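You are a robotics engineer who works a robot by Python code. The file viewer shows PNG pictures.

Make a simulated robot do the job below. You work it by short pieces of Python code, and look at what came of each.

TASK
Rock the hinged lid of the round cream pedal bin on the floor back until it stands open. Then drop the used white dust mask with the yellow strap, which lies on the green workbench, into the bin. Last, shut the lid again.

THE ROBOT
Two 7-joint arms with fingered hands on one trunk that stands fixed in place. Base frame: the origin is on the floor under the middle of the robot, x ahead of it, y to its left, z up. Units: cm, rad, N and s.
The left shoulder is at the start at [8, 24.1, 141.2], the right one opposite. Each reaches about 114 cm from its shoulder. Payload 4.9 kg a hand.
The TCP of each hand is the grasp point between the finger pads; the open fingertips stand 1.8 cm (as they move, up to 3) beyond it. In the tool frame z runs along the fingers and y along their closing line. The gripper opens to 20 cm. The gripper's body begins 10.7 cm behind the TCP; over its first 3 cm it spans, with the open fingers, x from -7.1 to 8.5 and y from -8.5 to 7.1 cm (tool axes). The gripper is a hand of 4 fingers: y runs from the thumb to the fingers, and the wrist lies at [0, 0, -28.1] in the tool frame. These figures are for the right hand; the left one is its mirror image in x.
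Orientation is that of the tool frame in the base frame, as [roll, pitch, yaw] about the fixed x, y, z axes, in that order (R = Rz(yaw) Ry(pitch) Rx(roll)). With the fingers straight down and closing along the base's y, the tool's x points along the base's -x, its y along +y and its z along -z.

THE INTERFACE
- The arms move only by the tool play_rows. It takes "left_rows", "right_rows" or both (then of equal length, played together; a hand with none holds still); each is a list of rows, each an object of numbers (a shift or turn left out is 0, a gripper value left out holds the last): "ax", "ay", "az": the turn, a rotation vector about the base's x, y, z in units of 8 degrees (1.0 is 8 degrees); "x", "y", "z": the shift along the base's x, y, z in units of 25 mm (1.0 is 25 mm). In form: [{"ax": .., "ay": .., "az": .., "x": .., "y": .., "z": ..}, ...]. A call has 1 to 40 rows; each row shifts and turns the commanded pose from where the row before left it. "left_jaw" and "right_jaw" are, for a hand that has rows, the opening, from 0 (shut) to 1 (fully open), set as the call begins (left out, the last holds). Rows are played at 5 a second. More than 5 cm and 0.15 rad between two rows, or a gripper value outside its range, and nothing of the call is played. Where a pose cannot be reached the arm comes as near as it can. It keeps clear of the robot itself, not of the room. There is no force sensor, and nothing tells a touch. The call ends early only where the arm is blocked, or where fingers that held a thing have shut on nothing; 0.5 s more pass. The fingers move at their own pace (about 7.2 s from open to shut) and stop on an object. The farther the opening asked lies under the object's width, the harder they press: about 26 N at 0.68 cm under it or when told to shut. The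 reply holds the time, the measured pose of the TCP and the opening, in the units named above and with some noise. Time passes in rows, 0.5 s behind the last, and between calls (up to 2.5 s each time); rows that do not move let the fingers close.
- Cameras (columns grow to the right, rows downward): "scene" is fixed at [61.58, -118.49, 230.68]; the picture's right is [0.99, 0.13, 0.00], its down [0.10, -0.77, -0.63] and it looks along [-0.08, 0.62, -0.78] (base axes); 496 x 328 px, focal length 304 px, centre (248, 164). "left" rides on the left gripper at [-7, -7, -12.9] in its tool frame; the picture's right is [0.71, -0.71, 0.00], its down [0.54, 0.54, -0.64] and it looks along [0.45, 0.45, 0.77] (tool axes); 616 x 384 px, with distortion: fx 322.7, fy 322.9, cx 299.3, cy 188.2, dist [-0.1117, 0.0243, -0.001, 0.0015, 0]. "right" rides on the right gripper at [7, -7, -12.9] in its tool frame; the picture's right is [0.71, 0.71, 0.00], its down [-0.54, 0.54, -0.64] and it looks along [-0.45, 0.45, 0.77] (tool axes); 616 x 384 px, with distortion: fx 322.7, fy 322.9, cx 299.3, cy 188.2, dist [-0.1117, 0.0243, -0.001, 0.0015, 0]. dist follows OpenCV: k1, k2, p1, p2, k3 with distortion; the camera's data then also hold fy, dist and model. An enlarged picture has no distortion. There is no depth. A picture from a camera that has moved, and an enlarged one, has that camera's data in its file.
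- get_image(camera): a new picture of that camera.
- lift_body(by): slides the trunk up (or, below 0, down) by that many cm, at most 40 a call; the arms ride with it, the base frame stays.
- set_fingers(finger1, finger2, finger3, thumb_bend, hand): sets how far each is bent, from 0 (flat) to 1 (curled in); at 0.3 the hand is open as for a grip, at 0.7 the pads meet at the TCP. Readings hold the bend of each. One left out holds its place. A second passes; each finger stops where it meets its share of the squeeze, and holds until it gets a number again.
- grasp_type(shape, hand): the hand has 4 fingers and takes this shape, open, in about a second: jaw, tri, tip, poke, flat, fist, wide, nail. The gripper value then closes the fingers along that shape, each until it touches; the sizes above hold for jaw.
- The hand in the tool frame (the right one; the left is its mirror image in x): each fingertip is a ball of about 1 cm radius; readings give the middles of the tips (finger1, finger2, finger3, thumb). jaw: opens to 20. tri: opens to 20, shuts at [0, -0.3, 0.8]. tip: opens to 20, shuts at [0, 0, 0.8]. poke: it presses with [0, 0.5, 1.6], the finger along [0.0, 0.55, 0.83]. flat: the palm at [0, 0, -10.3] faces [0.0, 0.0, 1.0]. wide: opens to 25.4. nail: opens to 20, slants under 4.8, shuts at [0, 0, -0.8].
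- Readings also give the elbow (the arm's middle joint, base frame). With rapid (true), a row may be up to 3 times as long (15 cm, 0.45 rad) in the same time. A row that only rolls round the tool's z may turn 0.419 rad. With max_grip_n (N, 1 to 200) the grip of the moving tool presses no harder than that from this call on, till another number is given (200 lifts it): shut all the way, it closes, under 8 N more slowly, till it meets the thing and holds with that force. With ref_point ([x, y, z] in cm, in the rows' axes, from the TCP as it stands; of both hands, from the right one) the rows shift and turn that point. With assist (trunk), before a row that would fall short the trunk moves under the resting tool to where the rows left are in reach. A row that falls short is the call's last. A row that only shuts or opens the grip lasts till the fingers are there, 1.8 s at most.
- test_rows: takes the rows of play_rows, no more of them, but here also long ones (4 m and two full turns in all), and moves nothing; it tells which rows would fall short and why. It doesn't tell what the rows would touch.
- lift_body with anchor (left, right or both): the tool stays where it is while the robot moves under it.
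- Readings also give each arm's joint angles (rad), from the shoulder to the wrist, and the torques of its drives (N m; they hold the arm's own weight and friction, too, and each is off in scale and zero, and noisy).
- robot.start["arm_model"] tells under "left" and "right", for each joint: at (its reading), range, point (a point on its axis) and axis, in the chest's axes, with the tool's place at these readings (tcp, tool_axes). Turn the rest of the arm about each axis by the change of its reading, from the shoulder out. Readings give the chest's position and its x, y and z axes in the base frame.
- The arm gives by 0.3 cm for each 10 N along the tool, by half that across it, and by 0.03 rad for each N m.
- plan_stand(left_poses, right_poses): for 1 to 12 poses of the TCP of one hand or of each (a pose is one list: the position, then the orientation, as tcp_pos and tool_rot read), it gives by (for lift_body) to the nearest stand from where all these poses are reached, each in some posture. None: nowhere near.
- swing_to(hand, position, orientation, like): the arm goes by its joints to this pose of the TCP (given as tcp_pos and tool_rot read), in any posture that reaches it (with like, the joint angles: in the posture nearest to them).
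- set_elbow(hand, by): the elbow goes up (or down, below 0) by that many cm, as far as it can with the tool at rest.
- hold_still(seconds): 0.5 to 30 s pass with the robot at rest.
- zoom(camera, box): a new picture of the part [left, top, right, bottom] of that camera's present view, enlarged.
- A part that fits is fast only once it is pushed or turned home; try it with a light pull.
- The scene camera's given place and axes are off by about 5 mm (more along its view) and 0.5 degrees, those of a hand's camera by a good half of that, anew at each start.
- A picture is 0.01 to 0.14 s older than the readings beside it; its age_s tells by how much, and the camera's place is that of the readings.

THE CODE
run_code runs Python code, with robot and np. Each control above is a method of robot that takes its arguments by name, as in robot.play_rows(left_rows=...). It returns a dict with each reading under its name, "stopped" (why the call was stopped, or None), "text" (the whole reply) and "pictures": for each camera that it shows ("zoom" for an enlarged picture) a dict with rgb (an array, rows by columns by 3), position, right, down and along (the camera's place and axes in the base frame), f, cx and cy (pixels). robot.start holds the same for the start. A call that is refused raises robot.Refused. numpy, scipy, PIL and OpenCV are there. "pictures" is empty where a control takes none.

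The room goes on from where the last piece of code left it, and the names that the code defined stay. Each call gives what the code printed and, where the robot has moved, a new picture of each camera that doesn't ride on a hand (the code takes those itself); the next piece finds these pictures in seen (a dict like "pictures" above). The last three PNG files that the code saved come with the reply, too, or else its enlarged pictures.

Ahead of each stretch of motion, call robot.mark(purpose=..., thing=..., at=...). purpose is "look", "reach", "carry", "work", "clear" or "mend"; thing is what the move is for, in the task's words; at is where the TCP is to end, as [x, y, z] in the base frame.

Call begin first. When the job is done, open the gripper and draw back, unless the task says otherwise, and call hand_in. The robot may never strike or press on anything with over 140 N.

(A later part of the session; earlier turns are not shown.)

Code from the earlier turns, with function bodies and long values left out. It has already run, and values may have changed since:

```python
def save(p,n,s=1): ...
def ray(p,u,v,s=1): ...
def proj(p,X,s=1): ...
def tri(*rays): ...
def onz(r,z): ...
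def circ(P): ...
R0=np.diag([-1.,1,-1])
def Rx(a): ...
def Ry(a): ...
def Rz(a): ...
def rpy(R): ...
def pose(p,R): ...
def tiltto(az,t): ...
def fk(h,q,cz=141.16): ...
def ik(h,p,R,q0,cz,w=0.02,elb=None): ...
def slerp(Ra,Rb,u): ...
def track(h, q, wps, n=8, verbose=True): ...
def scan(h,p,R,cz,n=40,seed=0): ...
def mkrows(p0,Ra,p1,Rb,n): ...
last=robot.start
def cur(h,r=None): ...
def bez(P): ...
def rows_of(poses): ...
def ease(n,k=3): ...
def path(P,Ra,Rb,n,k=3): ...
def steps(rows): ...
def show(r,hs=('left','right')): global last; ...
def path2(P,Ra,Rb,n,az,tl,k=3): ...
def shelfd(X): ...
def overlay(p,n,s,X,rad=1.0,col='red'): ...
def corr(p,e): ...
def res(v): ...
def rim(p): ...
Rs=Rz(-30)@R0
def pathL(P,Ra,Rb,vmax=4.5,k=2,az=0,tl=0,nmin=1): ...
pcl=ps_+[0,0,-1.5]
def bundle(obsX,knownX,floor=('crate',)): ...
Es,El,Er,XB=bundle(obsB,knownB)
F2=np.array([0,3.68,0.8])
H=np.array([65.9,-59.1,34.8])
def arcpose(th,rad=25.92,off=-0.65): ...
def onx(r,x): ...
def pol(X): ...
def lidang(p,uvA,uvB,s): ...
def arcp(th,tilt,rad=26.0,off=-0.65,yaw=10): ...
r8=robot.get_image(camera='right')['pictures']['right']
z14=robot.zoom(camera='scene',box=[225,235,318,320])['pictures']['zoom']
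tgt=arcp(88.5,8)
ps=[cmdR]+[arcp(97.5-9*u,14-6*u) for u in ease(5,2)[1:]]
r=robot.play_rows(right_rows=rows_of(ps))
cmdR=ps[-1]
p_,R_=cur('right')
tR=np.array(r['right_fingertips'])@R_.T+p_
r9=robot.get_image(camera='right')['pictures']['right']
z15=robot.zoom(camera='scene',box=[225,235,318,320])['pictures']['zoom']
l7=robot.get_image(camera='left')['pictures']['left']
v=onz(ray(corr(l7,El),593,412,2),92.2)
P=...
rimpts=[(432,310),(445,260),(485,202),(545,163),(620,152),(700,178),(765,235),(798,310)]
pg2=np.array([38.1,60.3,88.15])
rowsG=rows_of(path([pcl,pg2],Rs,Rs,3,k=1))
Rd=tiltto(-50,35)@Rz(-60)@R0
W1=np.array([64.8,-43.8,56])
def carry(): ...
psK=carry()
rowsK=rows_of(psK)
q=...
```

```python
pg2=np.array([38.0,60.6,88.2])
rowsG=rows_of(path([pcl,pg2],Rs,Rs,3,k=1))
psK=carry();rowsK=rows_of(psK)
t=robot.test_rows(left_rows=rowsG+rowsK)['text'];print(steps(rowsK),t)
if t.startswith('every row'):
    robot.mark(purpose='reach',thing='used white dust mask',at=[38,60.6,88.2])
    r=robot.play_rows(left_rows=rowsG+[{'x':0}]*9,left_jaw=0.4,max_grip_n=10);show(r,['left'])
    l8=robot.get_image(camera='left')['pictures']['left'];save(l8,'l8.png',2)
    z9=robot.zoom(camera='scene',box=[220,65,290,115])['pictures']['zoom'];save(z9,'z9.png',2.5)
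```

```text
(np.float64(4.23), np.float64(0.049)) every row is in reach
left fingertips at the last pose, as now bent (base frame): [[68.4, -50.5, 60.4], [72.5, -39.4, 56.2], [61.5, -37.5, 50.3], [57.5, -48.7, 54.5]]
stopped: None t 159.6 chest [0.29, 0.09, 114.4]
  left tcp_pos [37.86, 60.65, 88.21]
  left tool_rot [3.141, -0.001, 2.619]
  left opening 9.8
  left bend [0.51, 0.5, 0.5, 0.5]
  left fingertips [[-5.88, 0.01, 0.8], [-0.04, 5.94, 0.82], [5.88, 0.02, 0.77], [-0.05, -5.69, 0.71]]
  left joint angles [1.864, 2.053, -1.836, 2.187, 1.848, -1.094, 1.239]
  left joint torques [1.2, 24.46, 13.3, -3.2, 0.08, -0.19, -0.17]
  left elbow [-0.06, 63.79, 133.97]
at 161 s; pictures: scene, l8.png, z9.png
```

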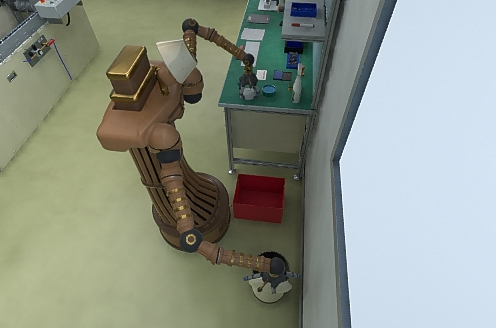

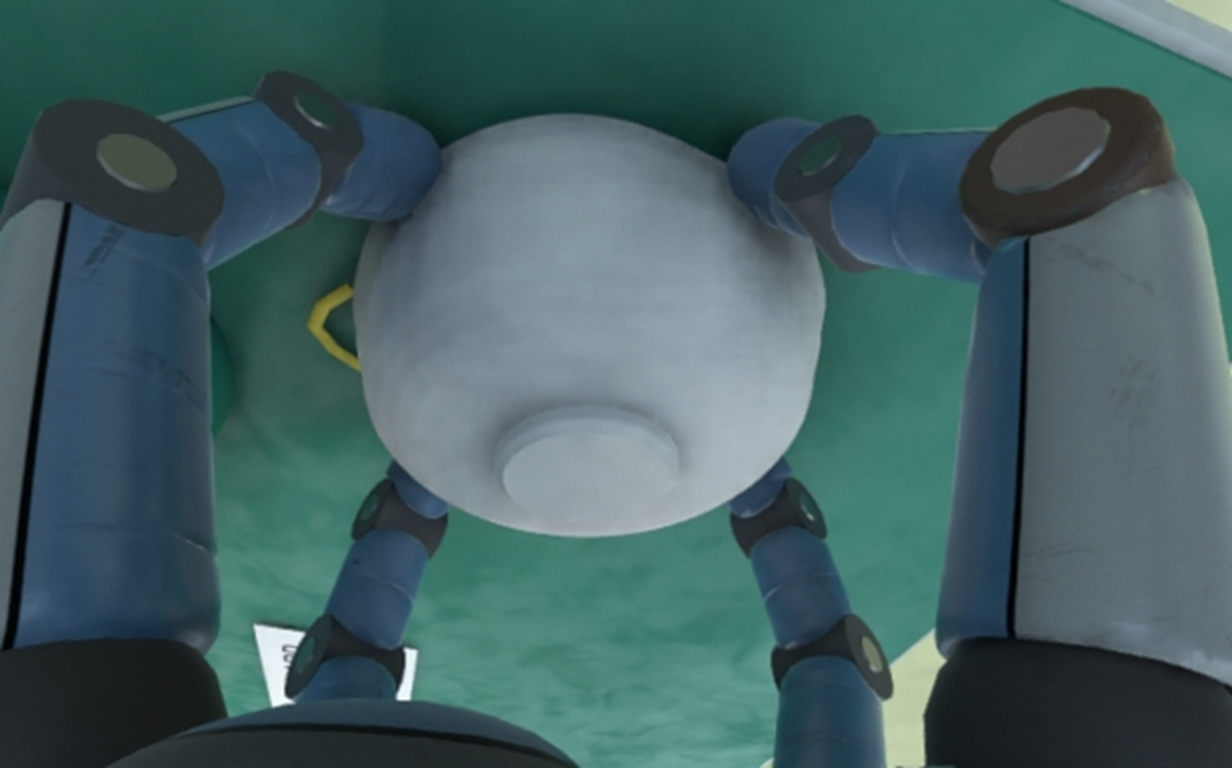

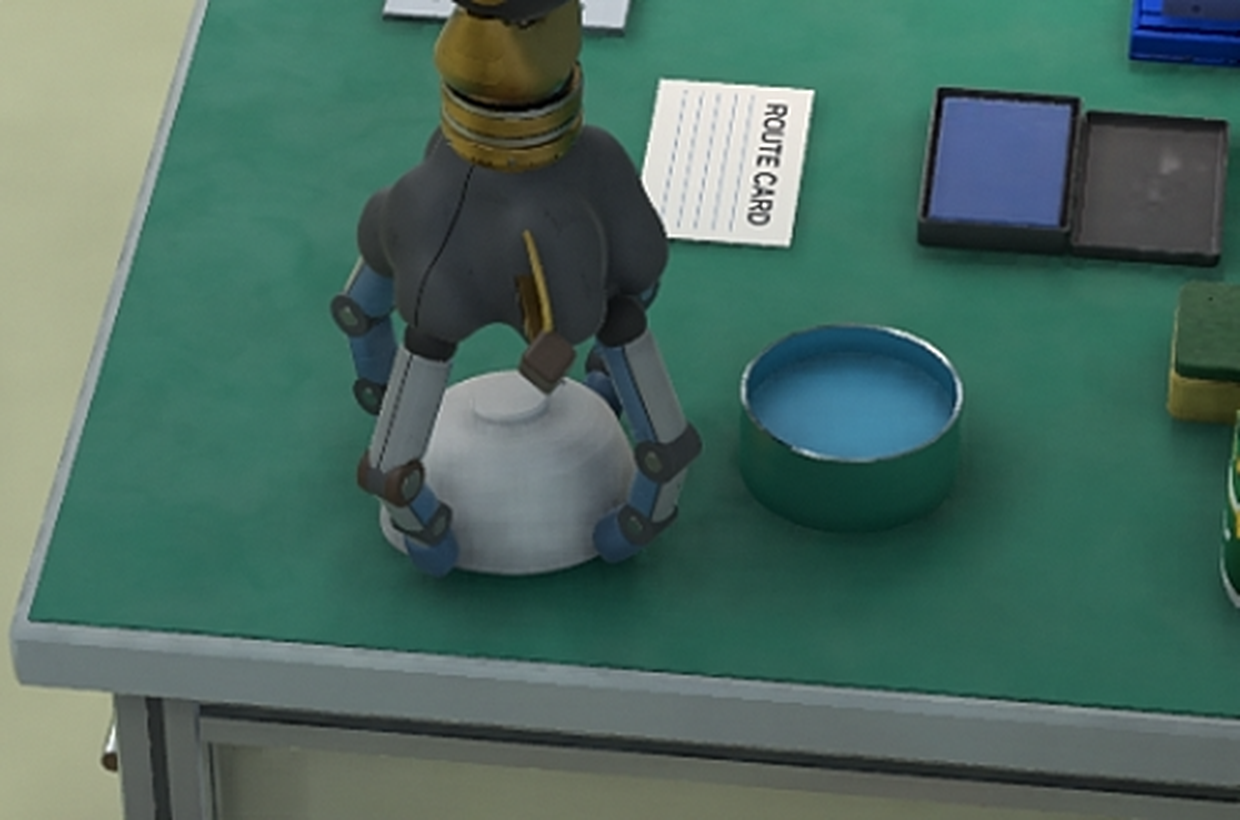

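```python
robot.mark(purpose='carry',thing='used white dust mask',at=[65.3,-45,41.5])
r=robot.play_rows(left_rows=rowsK);show(r,['left'])
if r['stopped'] is None and np.linalg.norm(cur('left')[0]-W1)<1.5:
    r=robot.lift_body(by=-14,anchor='right');show(r)
l9=robot.get_image(camera='left')['pictures']['left'];save(l9,'l9.png',2)
r10=robot.get_image(camera='right')['pictures']['right'];save(r10,'r10.png',2)
```

```text
stopped: None t 169.3 chest [0.54, -0.51, 114.36]
  left tcp_pos [64.5, -43.68, 56.04]
  left tool_rot [3.021, 0.599, 2.062]
  left opening 9.36
  left bend [0.53, 0.54, 0.54, 0.5]
  left fingertips [[-5.19, -0.15, 0.74], [0.21, 5.0, 0.64], [5.21, 0.12, 0.7], [-0.03, -5.47, 0.59]]
  left joint angles [-0.377, 1.211, -1.871, 0.977, 0.888, -0.667, 2.314]
  left joint torques [1.2, 38.27, 12.56, 2.23, -0.5, 0.72, -0.12]
  left elbow [45.1, 5.06, 97.4]
stopped: None t 172.4 chest [0.5, -0.32, 100.33]
  left tcp_pos [64.62, -43.79, 42.03]
  left tool_rot [3.021, 0.6, 2.061]
  left opening 9.34
  left bend [0.53, 0.54, 0.54, 0.5]
  left fingertips [[-5.19, -0.15, 0.74], [0.12, 5.04, 0.7], [5.08, 0.03, 0.74], [-0.03, -5.47, 0.59]]
  left joint angles [-0.379, 1.21, -1.868, 0.97, 0.89, -0.665, 2.307]
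  left joint torques [0.81, 37.39, 12.86, 1.9, -0.46, 0.58, -0.16]
  left elbow [44.89, 5.26, 83.59]
  right tcp_pos [66.53, -61.42, 61.19]
  right tool_rot [3.0, 0.0, -2.967]
  right opening 5.38
  right bend [0.0, 0.59, 0.0, 0.59]
  right fingertips [[14.6, 0.01, -1.26], [0.06, 3.77, 0.74], [-14.6, -0.03, -1.33], [0.01, -3.56, 0.77]]
  right joint angles [1.257, 1.382, -1.573, 1.34, 1.529, -1.536, -1.665]
  right joint torques [0.41, 30.59, 19.13, 1.57, 0.1, -0.34, 0.02]
  right elbow [25.72, -64.45, 92.05]
at 174 s; pictures: scene, l9.png, r10.png
```

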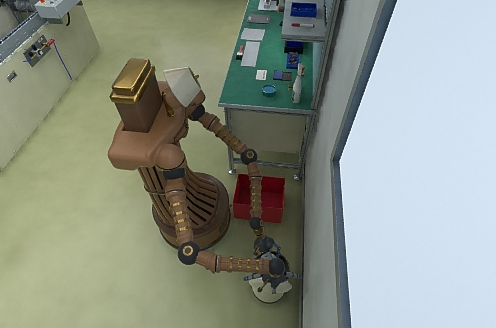

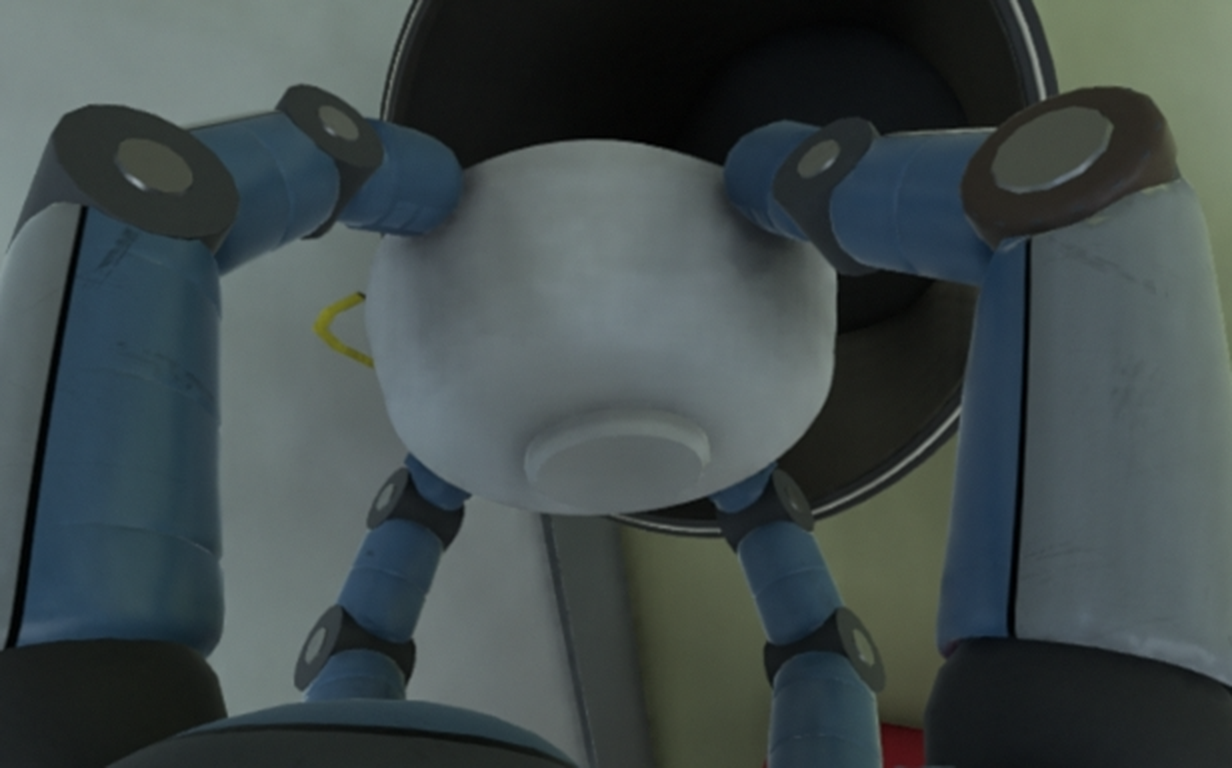

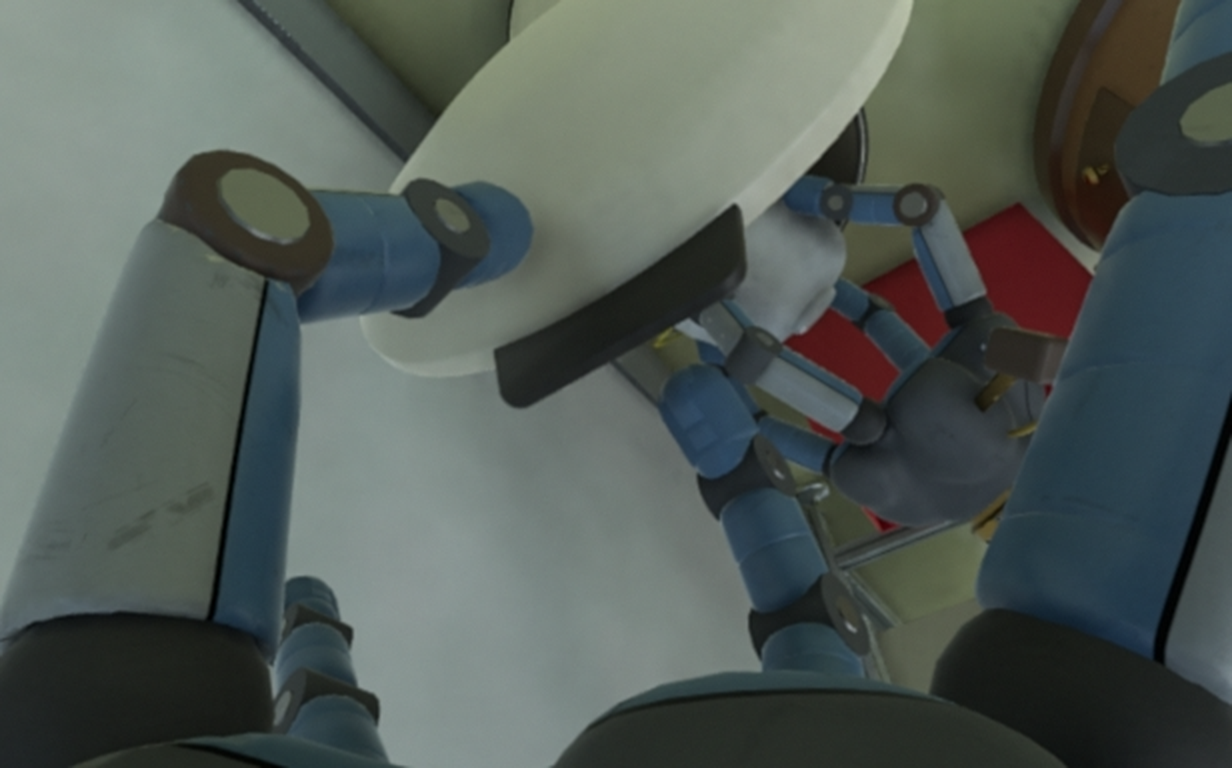

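```python
rows=[dict(x=0.1,y=-0.16,z=-0.12)]*4+[{'x':0}]*8
r=robot.play_rows(left_rows=rows,left_jaw=0.8);show(r,['left'])
l10=robot.get_image(camera='left')['pictures']['left'];save(l10,'l10.png',2)
```

```text
stopped: None t 180.1 chest [0.5, -0.33, 100.32]
  left tcp_pos [65.57, -45.33, 40.83]
  left tool_rot [3.022, 0.598, 2.061]
  left opening 15.79
  left bend [0.38, 0.38, 0.38, 0.39]
  left fingertips [[-8.94, 0.02, 0.74], [0.01, 9.0, 0.77], [8.88, 0.05, 0.85], [-0.02, -8.95, 0.82]]
  left joint angles [-0.456, 1.185, -1.836, 0.822, 0.963, -0.62, 2.21]
  left joint torques [1.17, 38.93, 11.42, 1.47, -0.39, 0.74, -0.15]
  left elbow [43.1, 2.55, 82.54]
at 181 s; pictures: scene, l10.png
```

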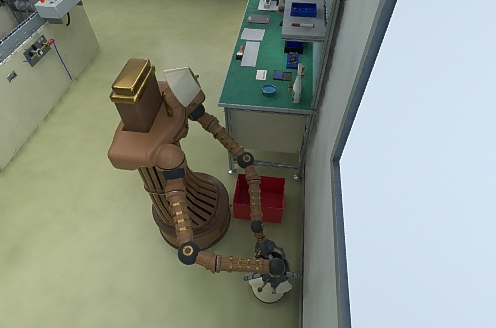

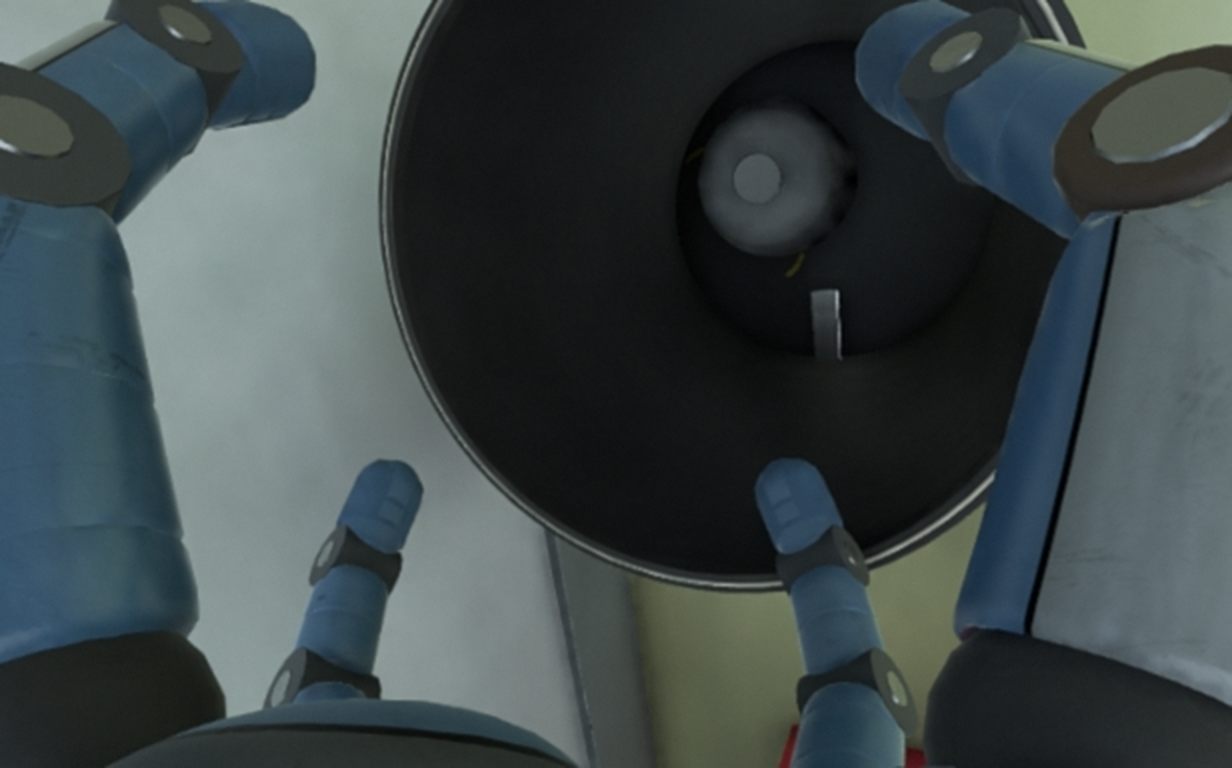

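```python
p_,R_=cur('left');pe=np.array([66,5,74.])
ps=pathL([p_,p_+[-1,3,16],[64,-20,68],pe],R_,tiltto(-45,28)@Rz(-55)@R0,4.2,k=3);rows=rows_of(ps)
t=robot.test_rows(left_rows=rows)['text'];print(len(rows),t)
if t.startswith('every row'):
    robot.mark(purpose='clear',thing='used white dust mask',at=[66,5,74])
    r=robot.play_rows(left_rows=rows,left_jaw=1.0);show(r)
r11=robot.get_image(camera='right')['pictures']['right'];save(r11,'r11.png',2)
```

```text
19 every row is in reach
left fingertips at the last pose, as now bent (base frame): [[70.7, -1.7, 77.4], [73.6, 10.1, 74.0], [61.9, 11.4, 69.2], [59.1, -0.4, 72.6]]
stopped: None t 188.5 chest [0.38, -0.22, 100.2]
  left tcp_pos [65.92, 5.15, 74.15]
  left tool_rot [3.055, 0.48, 2.162]
  left opening 19.93
  left bend [0.3, 0.3, 0.3, 0.3]
  left fingertips [[-11.04, 0.01, 0.76], [-0.01, 10.94, 0.8], [10.99, 0.04, 0.79], [-0.02, -11.01, 0.82]]
  left joint angles [0.791, 1.754, -1.721, 2.124, 1.353, -0.934, 2.051]
  left joint torques [0.84, 27.21, 16.31, -0.76, -0.35, 0.55, -0.1]
  left elbow [41.84, 52.56, 108.11]
  right tcp_pos [66.54, -61.4, 61.13]
  right tool_rot [3.0, 0.0, -2.967]
  right opening 5.38
  right bend [0.0, 0.59, 0.0, 0.59]
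  right fingertips [[14.6, 0.01, -1.26], [0.06, 3.77, 0.74], [-14.6, -0.03, -1.33], [0.01, -3.56, 0.77]]
  right joint angles [1.257, 1.381, -1.571, 1.333, 1.529, -1.536, -1.67]
  right joint torques [0.99, 31.44, 19.73, 1.9, 0.1, -0.38, 0.09]
  right elbow [25.65, -64.79, 91.73]
at 189 s; pictures: scene, r11.png
```

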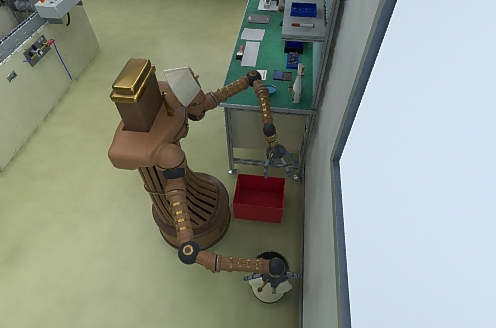

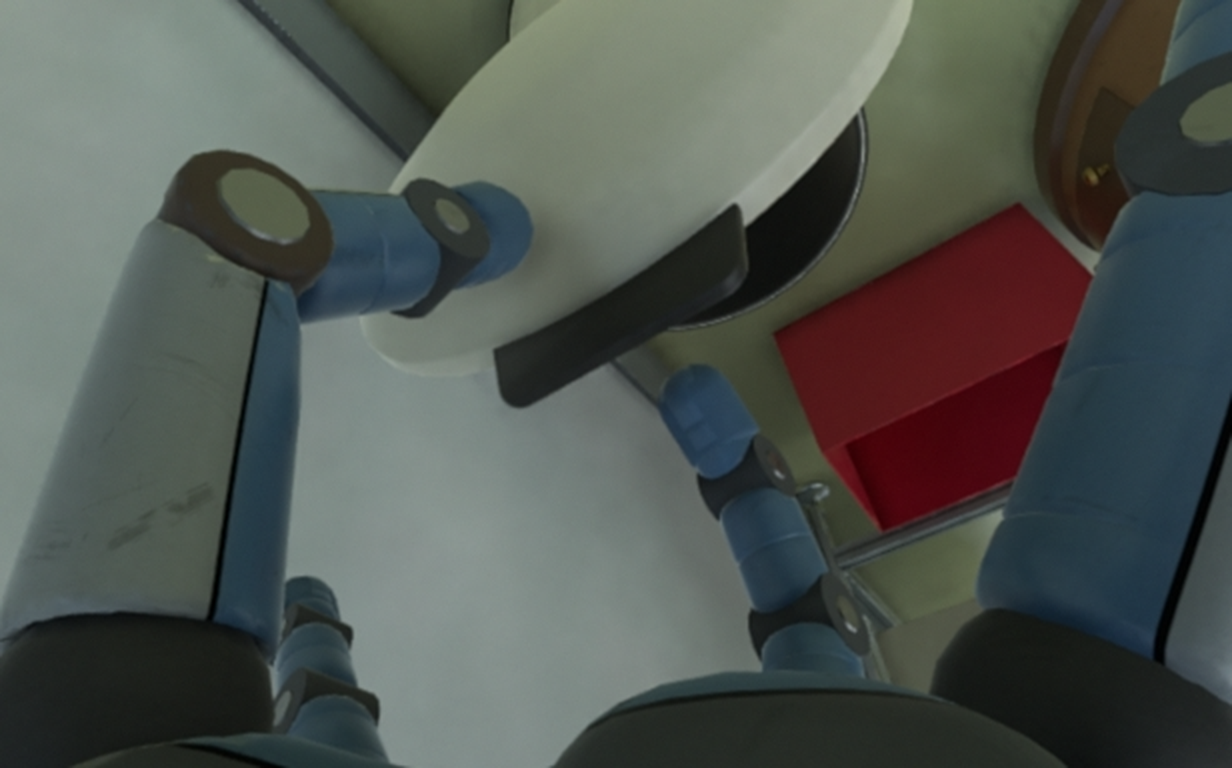

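```python
def closep(th):
    return arcp(th,np.interp(th,[0,60,88.5],[-55,-20.5,8]),rad=np.interp(th,[0,15,70,88.5],[26.0,25.9,25.85,26.0]),yaw=np.interp(th,[0,88.5],[20,10]))
ps=[cmdR]+[closep(88.5-90*u) for u in ease(28,5)[1:]];rows=rows_of(ps)
t=robot.test_rows(right_rows=rows)['text'];print(steps(rows),t)
if t.startswith('every row'):
    robot.mark(purpose='work',thing='hinged lid of the pedal bin',at=[float(v) for v in ps[-1][0]])
    r=robot.play_rows(right_rows=rows);show(r,['right']);cmdR=ps[-1]
    r12=robot.get_image(camera='right')['pictures']['right'];save(r12,'r12.png',2)
    z16=robot.zoom(camera='scene',box=[225,215,318,300])['pictures']['zoom'];save(z16,'z16.png',2.5)
```

```text
(np.float64(1.79), np.float64(0.069)) every row is in reach
right fingertips at the last pose, as now bent (base frame): [[52.3, -38.4, 37.8], [65.9, -33.0, 33.6], [79.8, -28.3, 37.8], [67.3, -36.9, 39.5]]
stopped: None t 198.6 chest [0.42, 0.06, 100.47]
  right tcp_pos [66.42, -34.5, 37.01]
  right tool_rot [-2.183, 0.001, -2.792]
  right opening 5.46
  right bend [0.0, 0.59, 0.0, 0.59]
  right fingertips [[14.6, 0.01, -1.26], [-0.02, 3.52, 0.82], [-14.6, -0.03, -1.33], [0.03, -3.74, 0.84]]
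  right joint angles [0.559, 1.126, -2.204, 1.464, 0.522, -1.744, -0.569]
  right joint torques [1.21, 25.41, 14.29, 1.85, -0.8, -1.28, 0.03]
  right elbow [43.07, -42.43, 78.99]
at 200 s; pictures: scene, r12.png, z16.png
```

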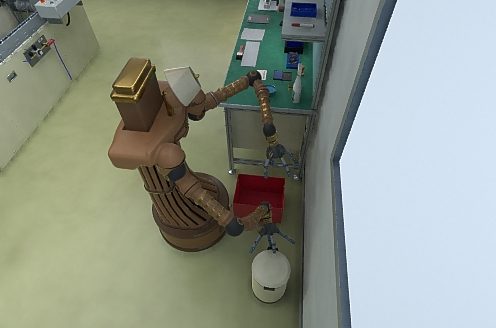

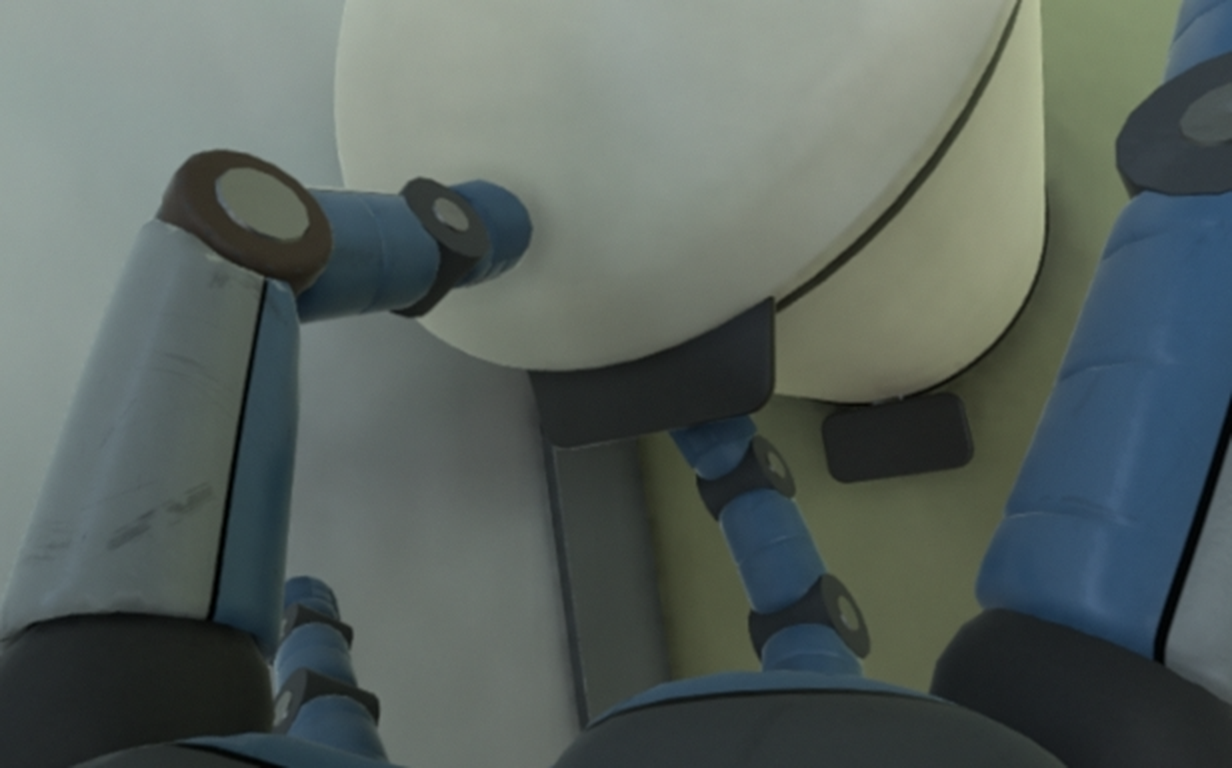

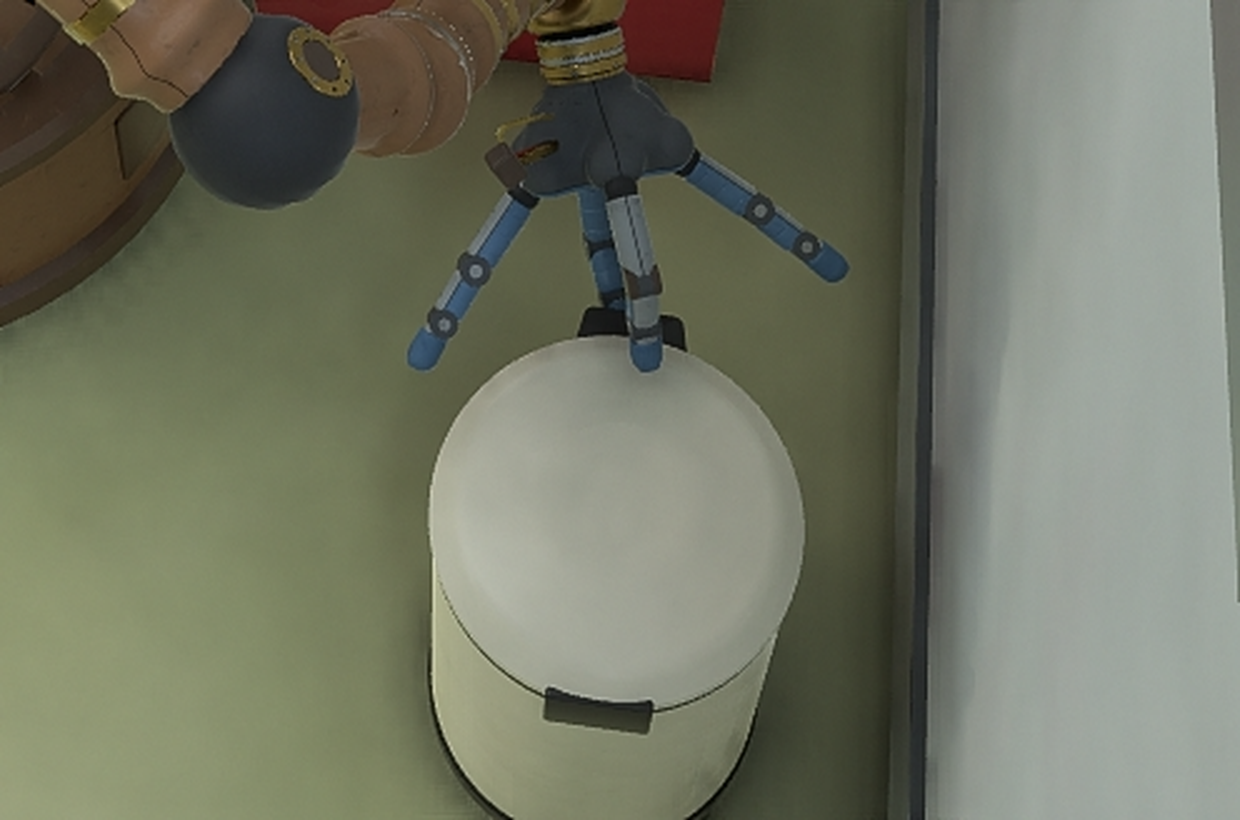

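```python
p_,R_=cmdR;pe=np.array([55,-26,48.]);Re=Rz(45)@Rx(-45)@R0
b=bez([p_,p_+[0,9,-0.5],[62,-23,41],pe])
ps=[(b(u),slerp(R_,Re,np.clip((u-0.2)/0.8,0,1))) for u in ease(16,3)];rows=rows_of(ps)
print(np.array([pp+RR@F2 for pp,RR in ps[:7]]))
t=robot.test_rows(right_rows=rows)['text'];print(steps(rows),t)
if t.startswith('every row'):
    robot.mark(purpose='clear',thing='hinged lid of the pedal bin',at=[55,-26,48])
    r=robot.play_rows(right_rows=rows,right_jaw=1.0);show(r)
z17=robot.zoom(camera='scene',box=[235,242,308,308])['pictures']['zoom'];save(z17,'z17.png',2.5)
z18=robot.zoom(camera='scene',box=[235,0,345,115])['pictures']['zoom'];save(z18,'z18.png',2.5)
r13=robot.get_image(camera='right')['pictures']['right'];save(r13,'r13.png',2)
```

```text
[[ 65.9  -33.13  33.47]
 [ 65.9  -32.61  33.45]
 [ 65.86 -31.63  33.43]
 [ 65.73 -30.27  33.49]
 [ 65.42 -28.65  33.72]
 [ 64.9  -27.23  34.14]
 [ 64.22 -26.03  34.71]]
(np.float64(2.04), np.float64(0.045)) every row is in reach
right fingertips at the last pose, as now bent (base frame): [[44.1, -35.5, 49.0], [53.6, -24.5, 45.0], [64.7, -14.9, 49.0], [57.3, -28.1, 50.2]]
stopped: None t 207.2 chest [0.39, 0.04, 100.44]
  left tcp_pos [65.99, 5.12, 74.12]
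  left tool_rot [3.055, 0.48, 2.162]
  left opening 19.93
  left bend [0.3, 0.3, 0.3, 0.3]
  left fingertips [[-11.04, 0.01, 0.76], [-0.01, 10.94, 0.8], [10.99, 0.04, 0.79], [-0.02, -11.01, 0.82]]
  left joint angles [0.789, 1.754, -1.721, 2.122, 1.351, -0.935, 2.053]
  left joint torques [0.91, 27.37, 16.18, -0.72, -0.35, 0.63, -0.12]
  left elbow [42.03, 52.61, 107.94]
  right tcp_pos [54.88, -26.02, 48.2]
  right tool_rot [-2.353, 0.003, -2.355]
  right opening 19.99
  right bend [0.0, 0.3, 0.0, 0.3]
  right fingertips [[14.6, 0.01, -1.26], [-0.06, 10.92, 0.79], [-14.6, -0.03, -1.33], [-0.03, -11.0, 0.78]]
  right joint angles [0.691, 1.321, -2.3, 2.173, 0.449, -1.822, -0.599]
  right joint torques [-0.12, 21.6, 14.04, 4.98, -0.73, -1.23, 0.05]
  right elbow [43.04, -48.83, 86.72]
at 210 s; pictures: scene, z17.png, z18.png, r13.png
```

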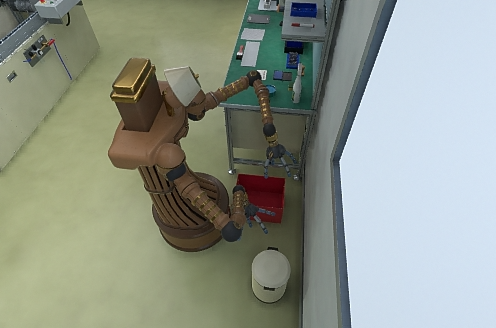

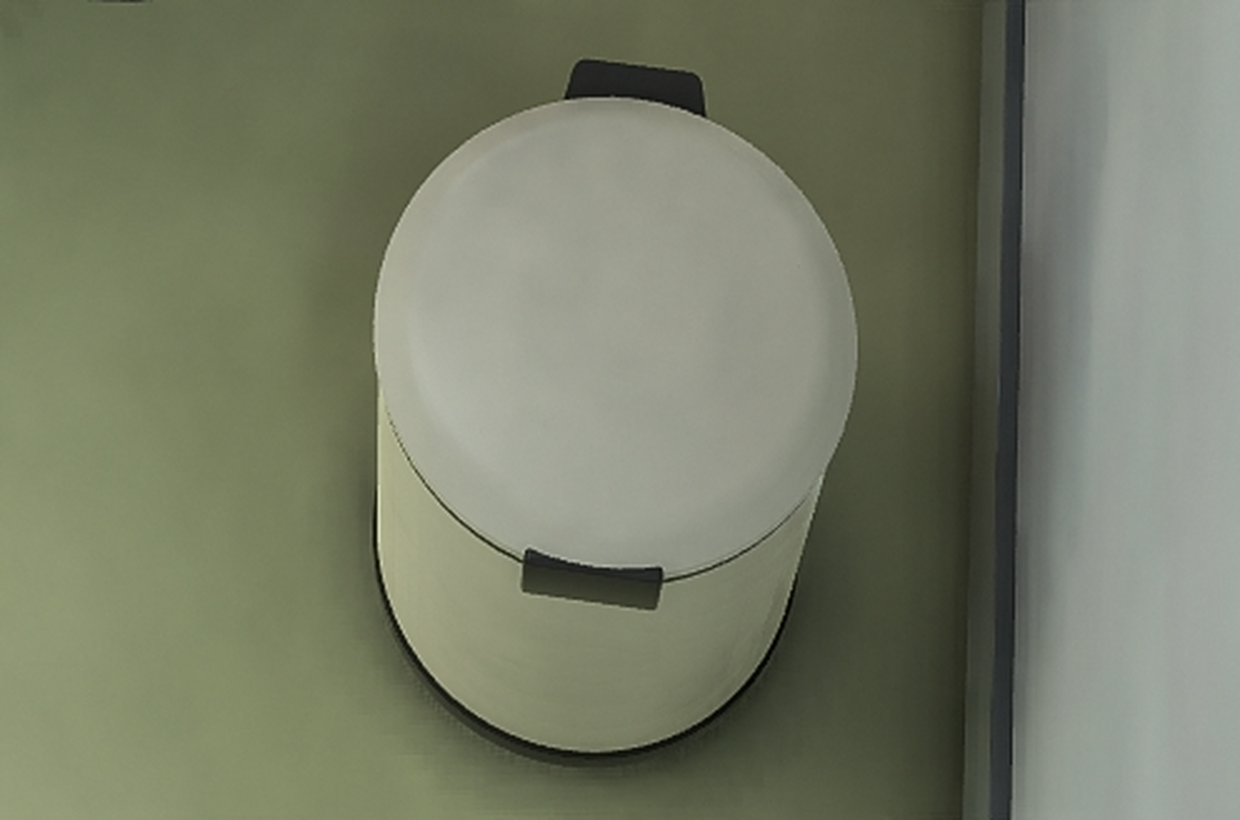

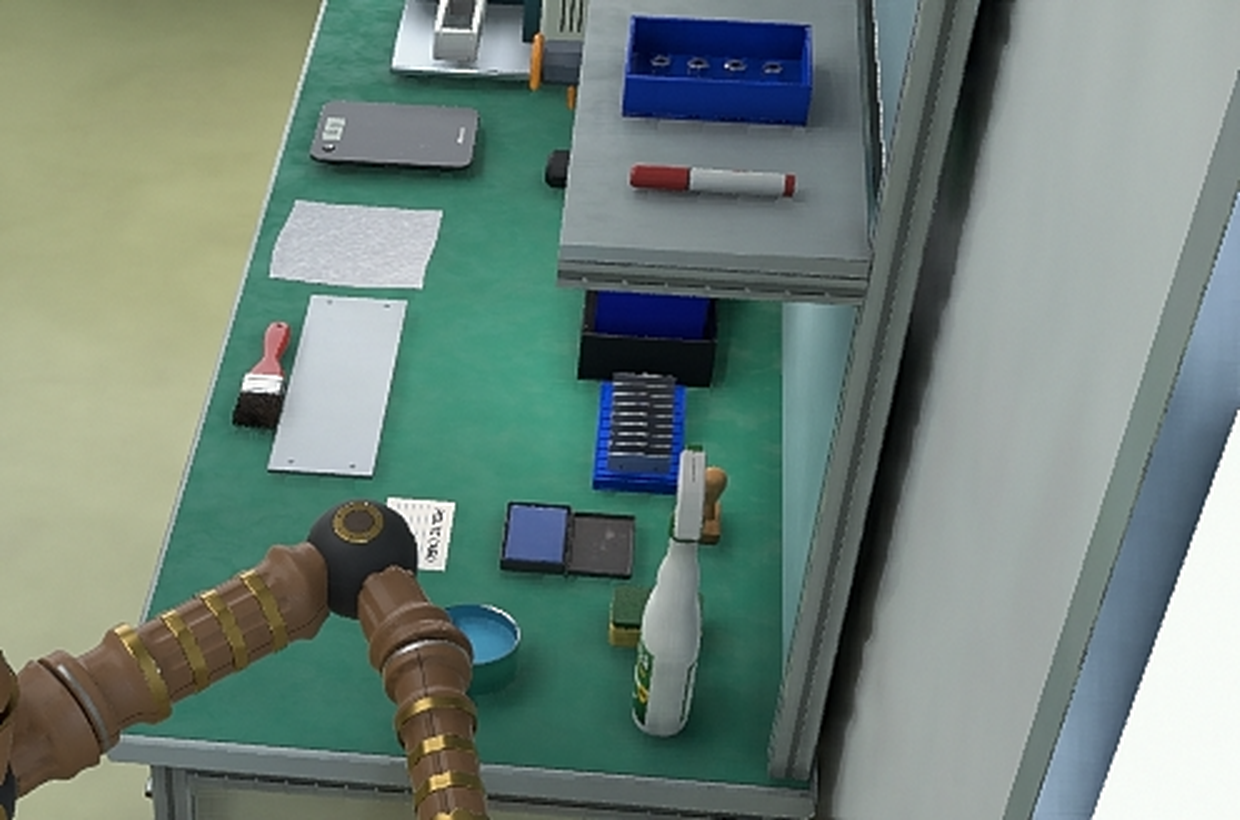

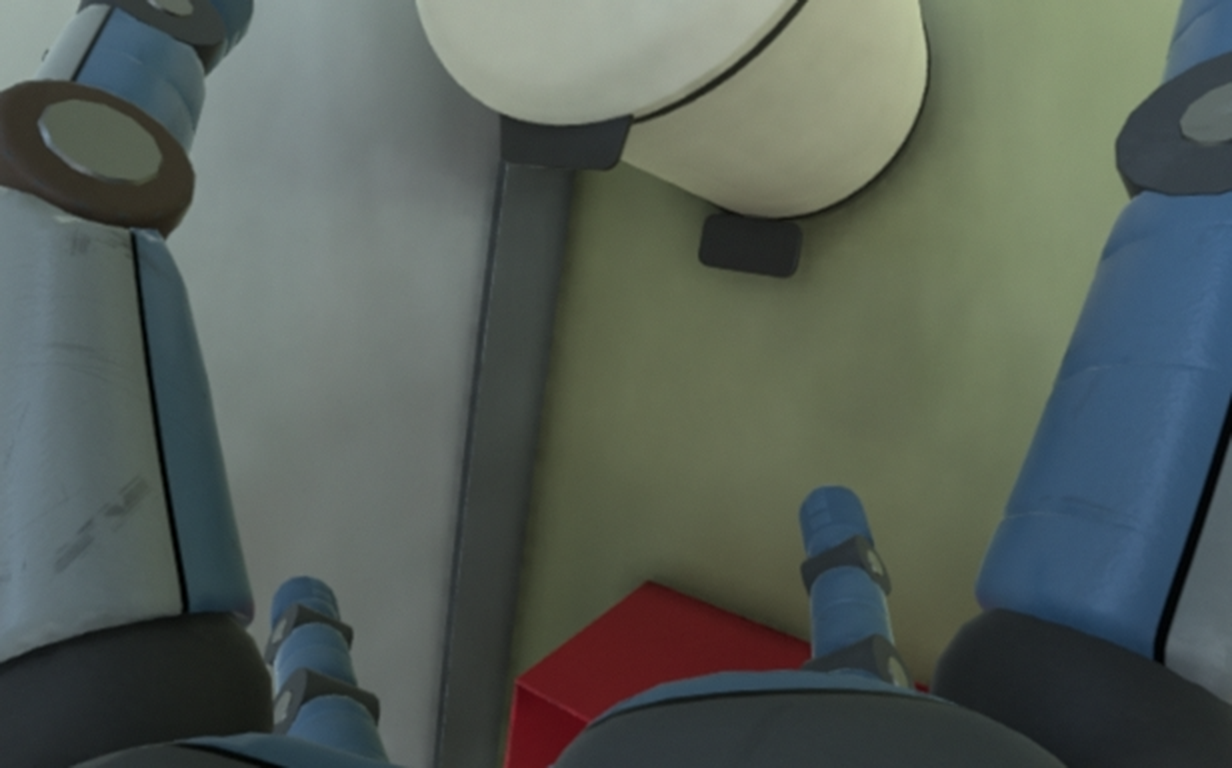

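Request:
hand_in()

```text
Handed in.
```

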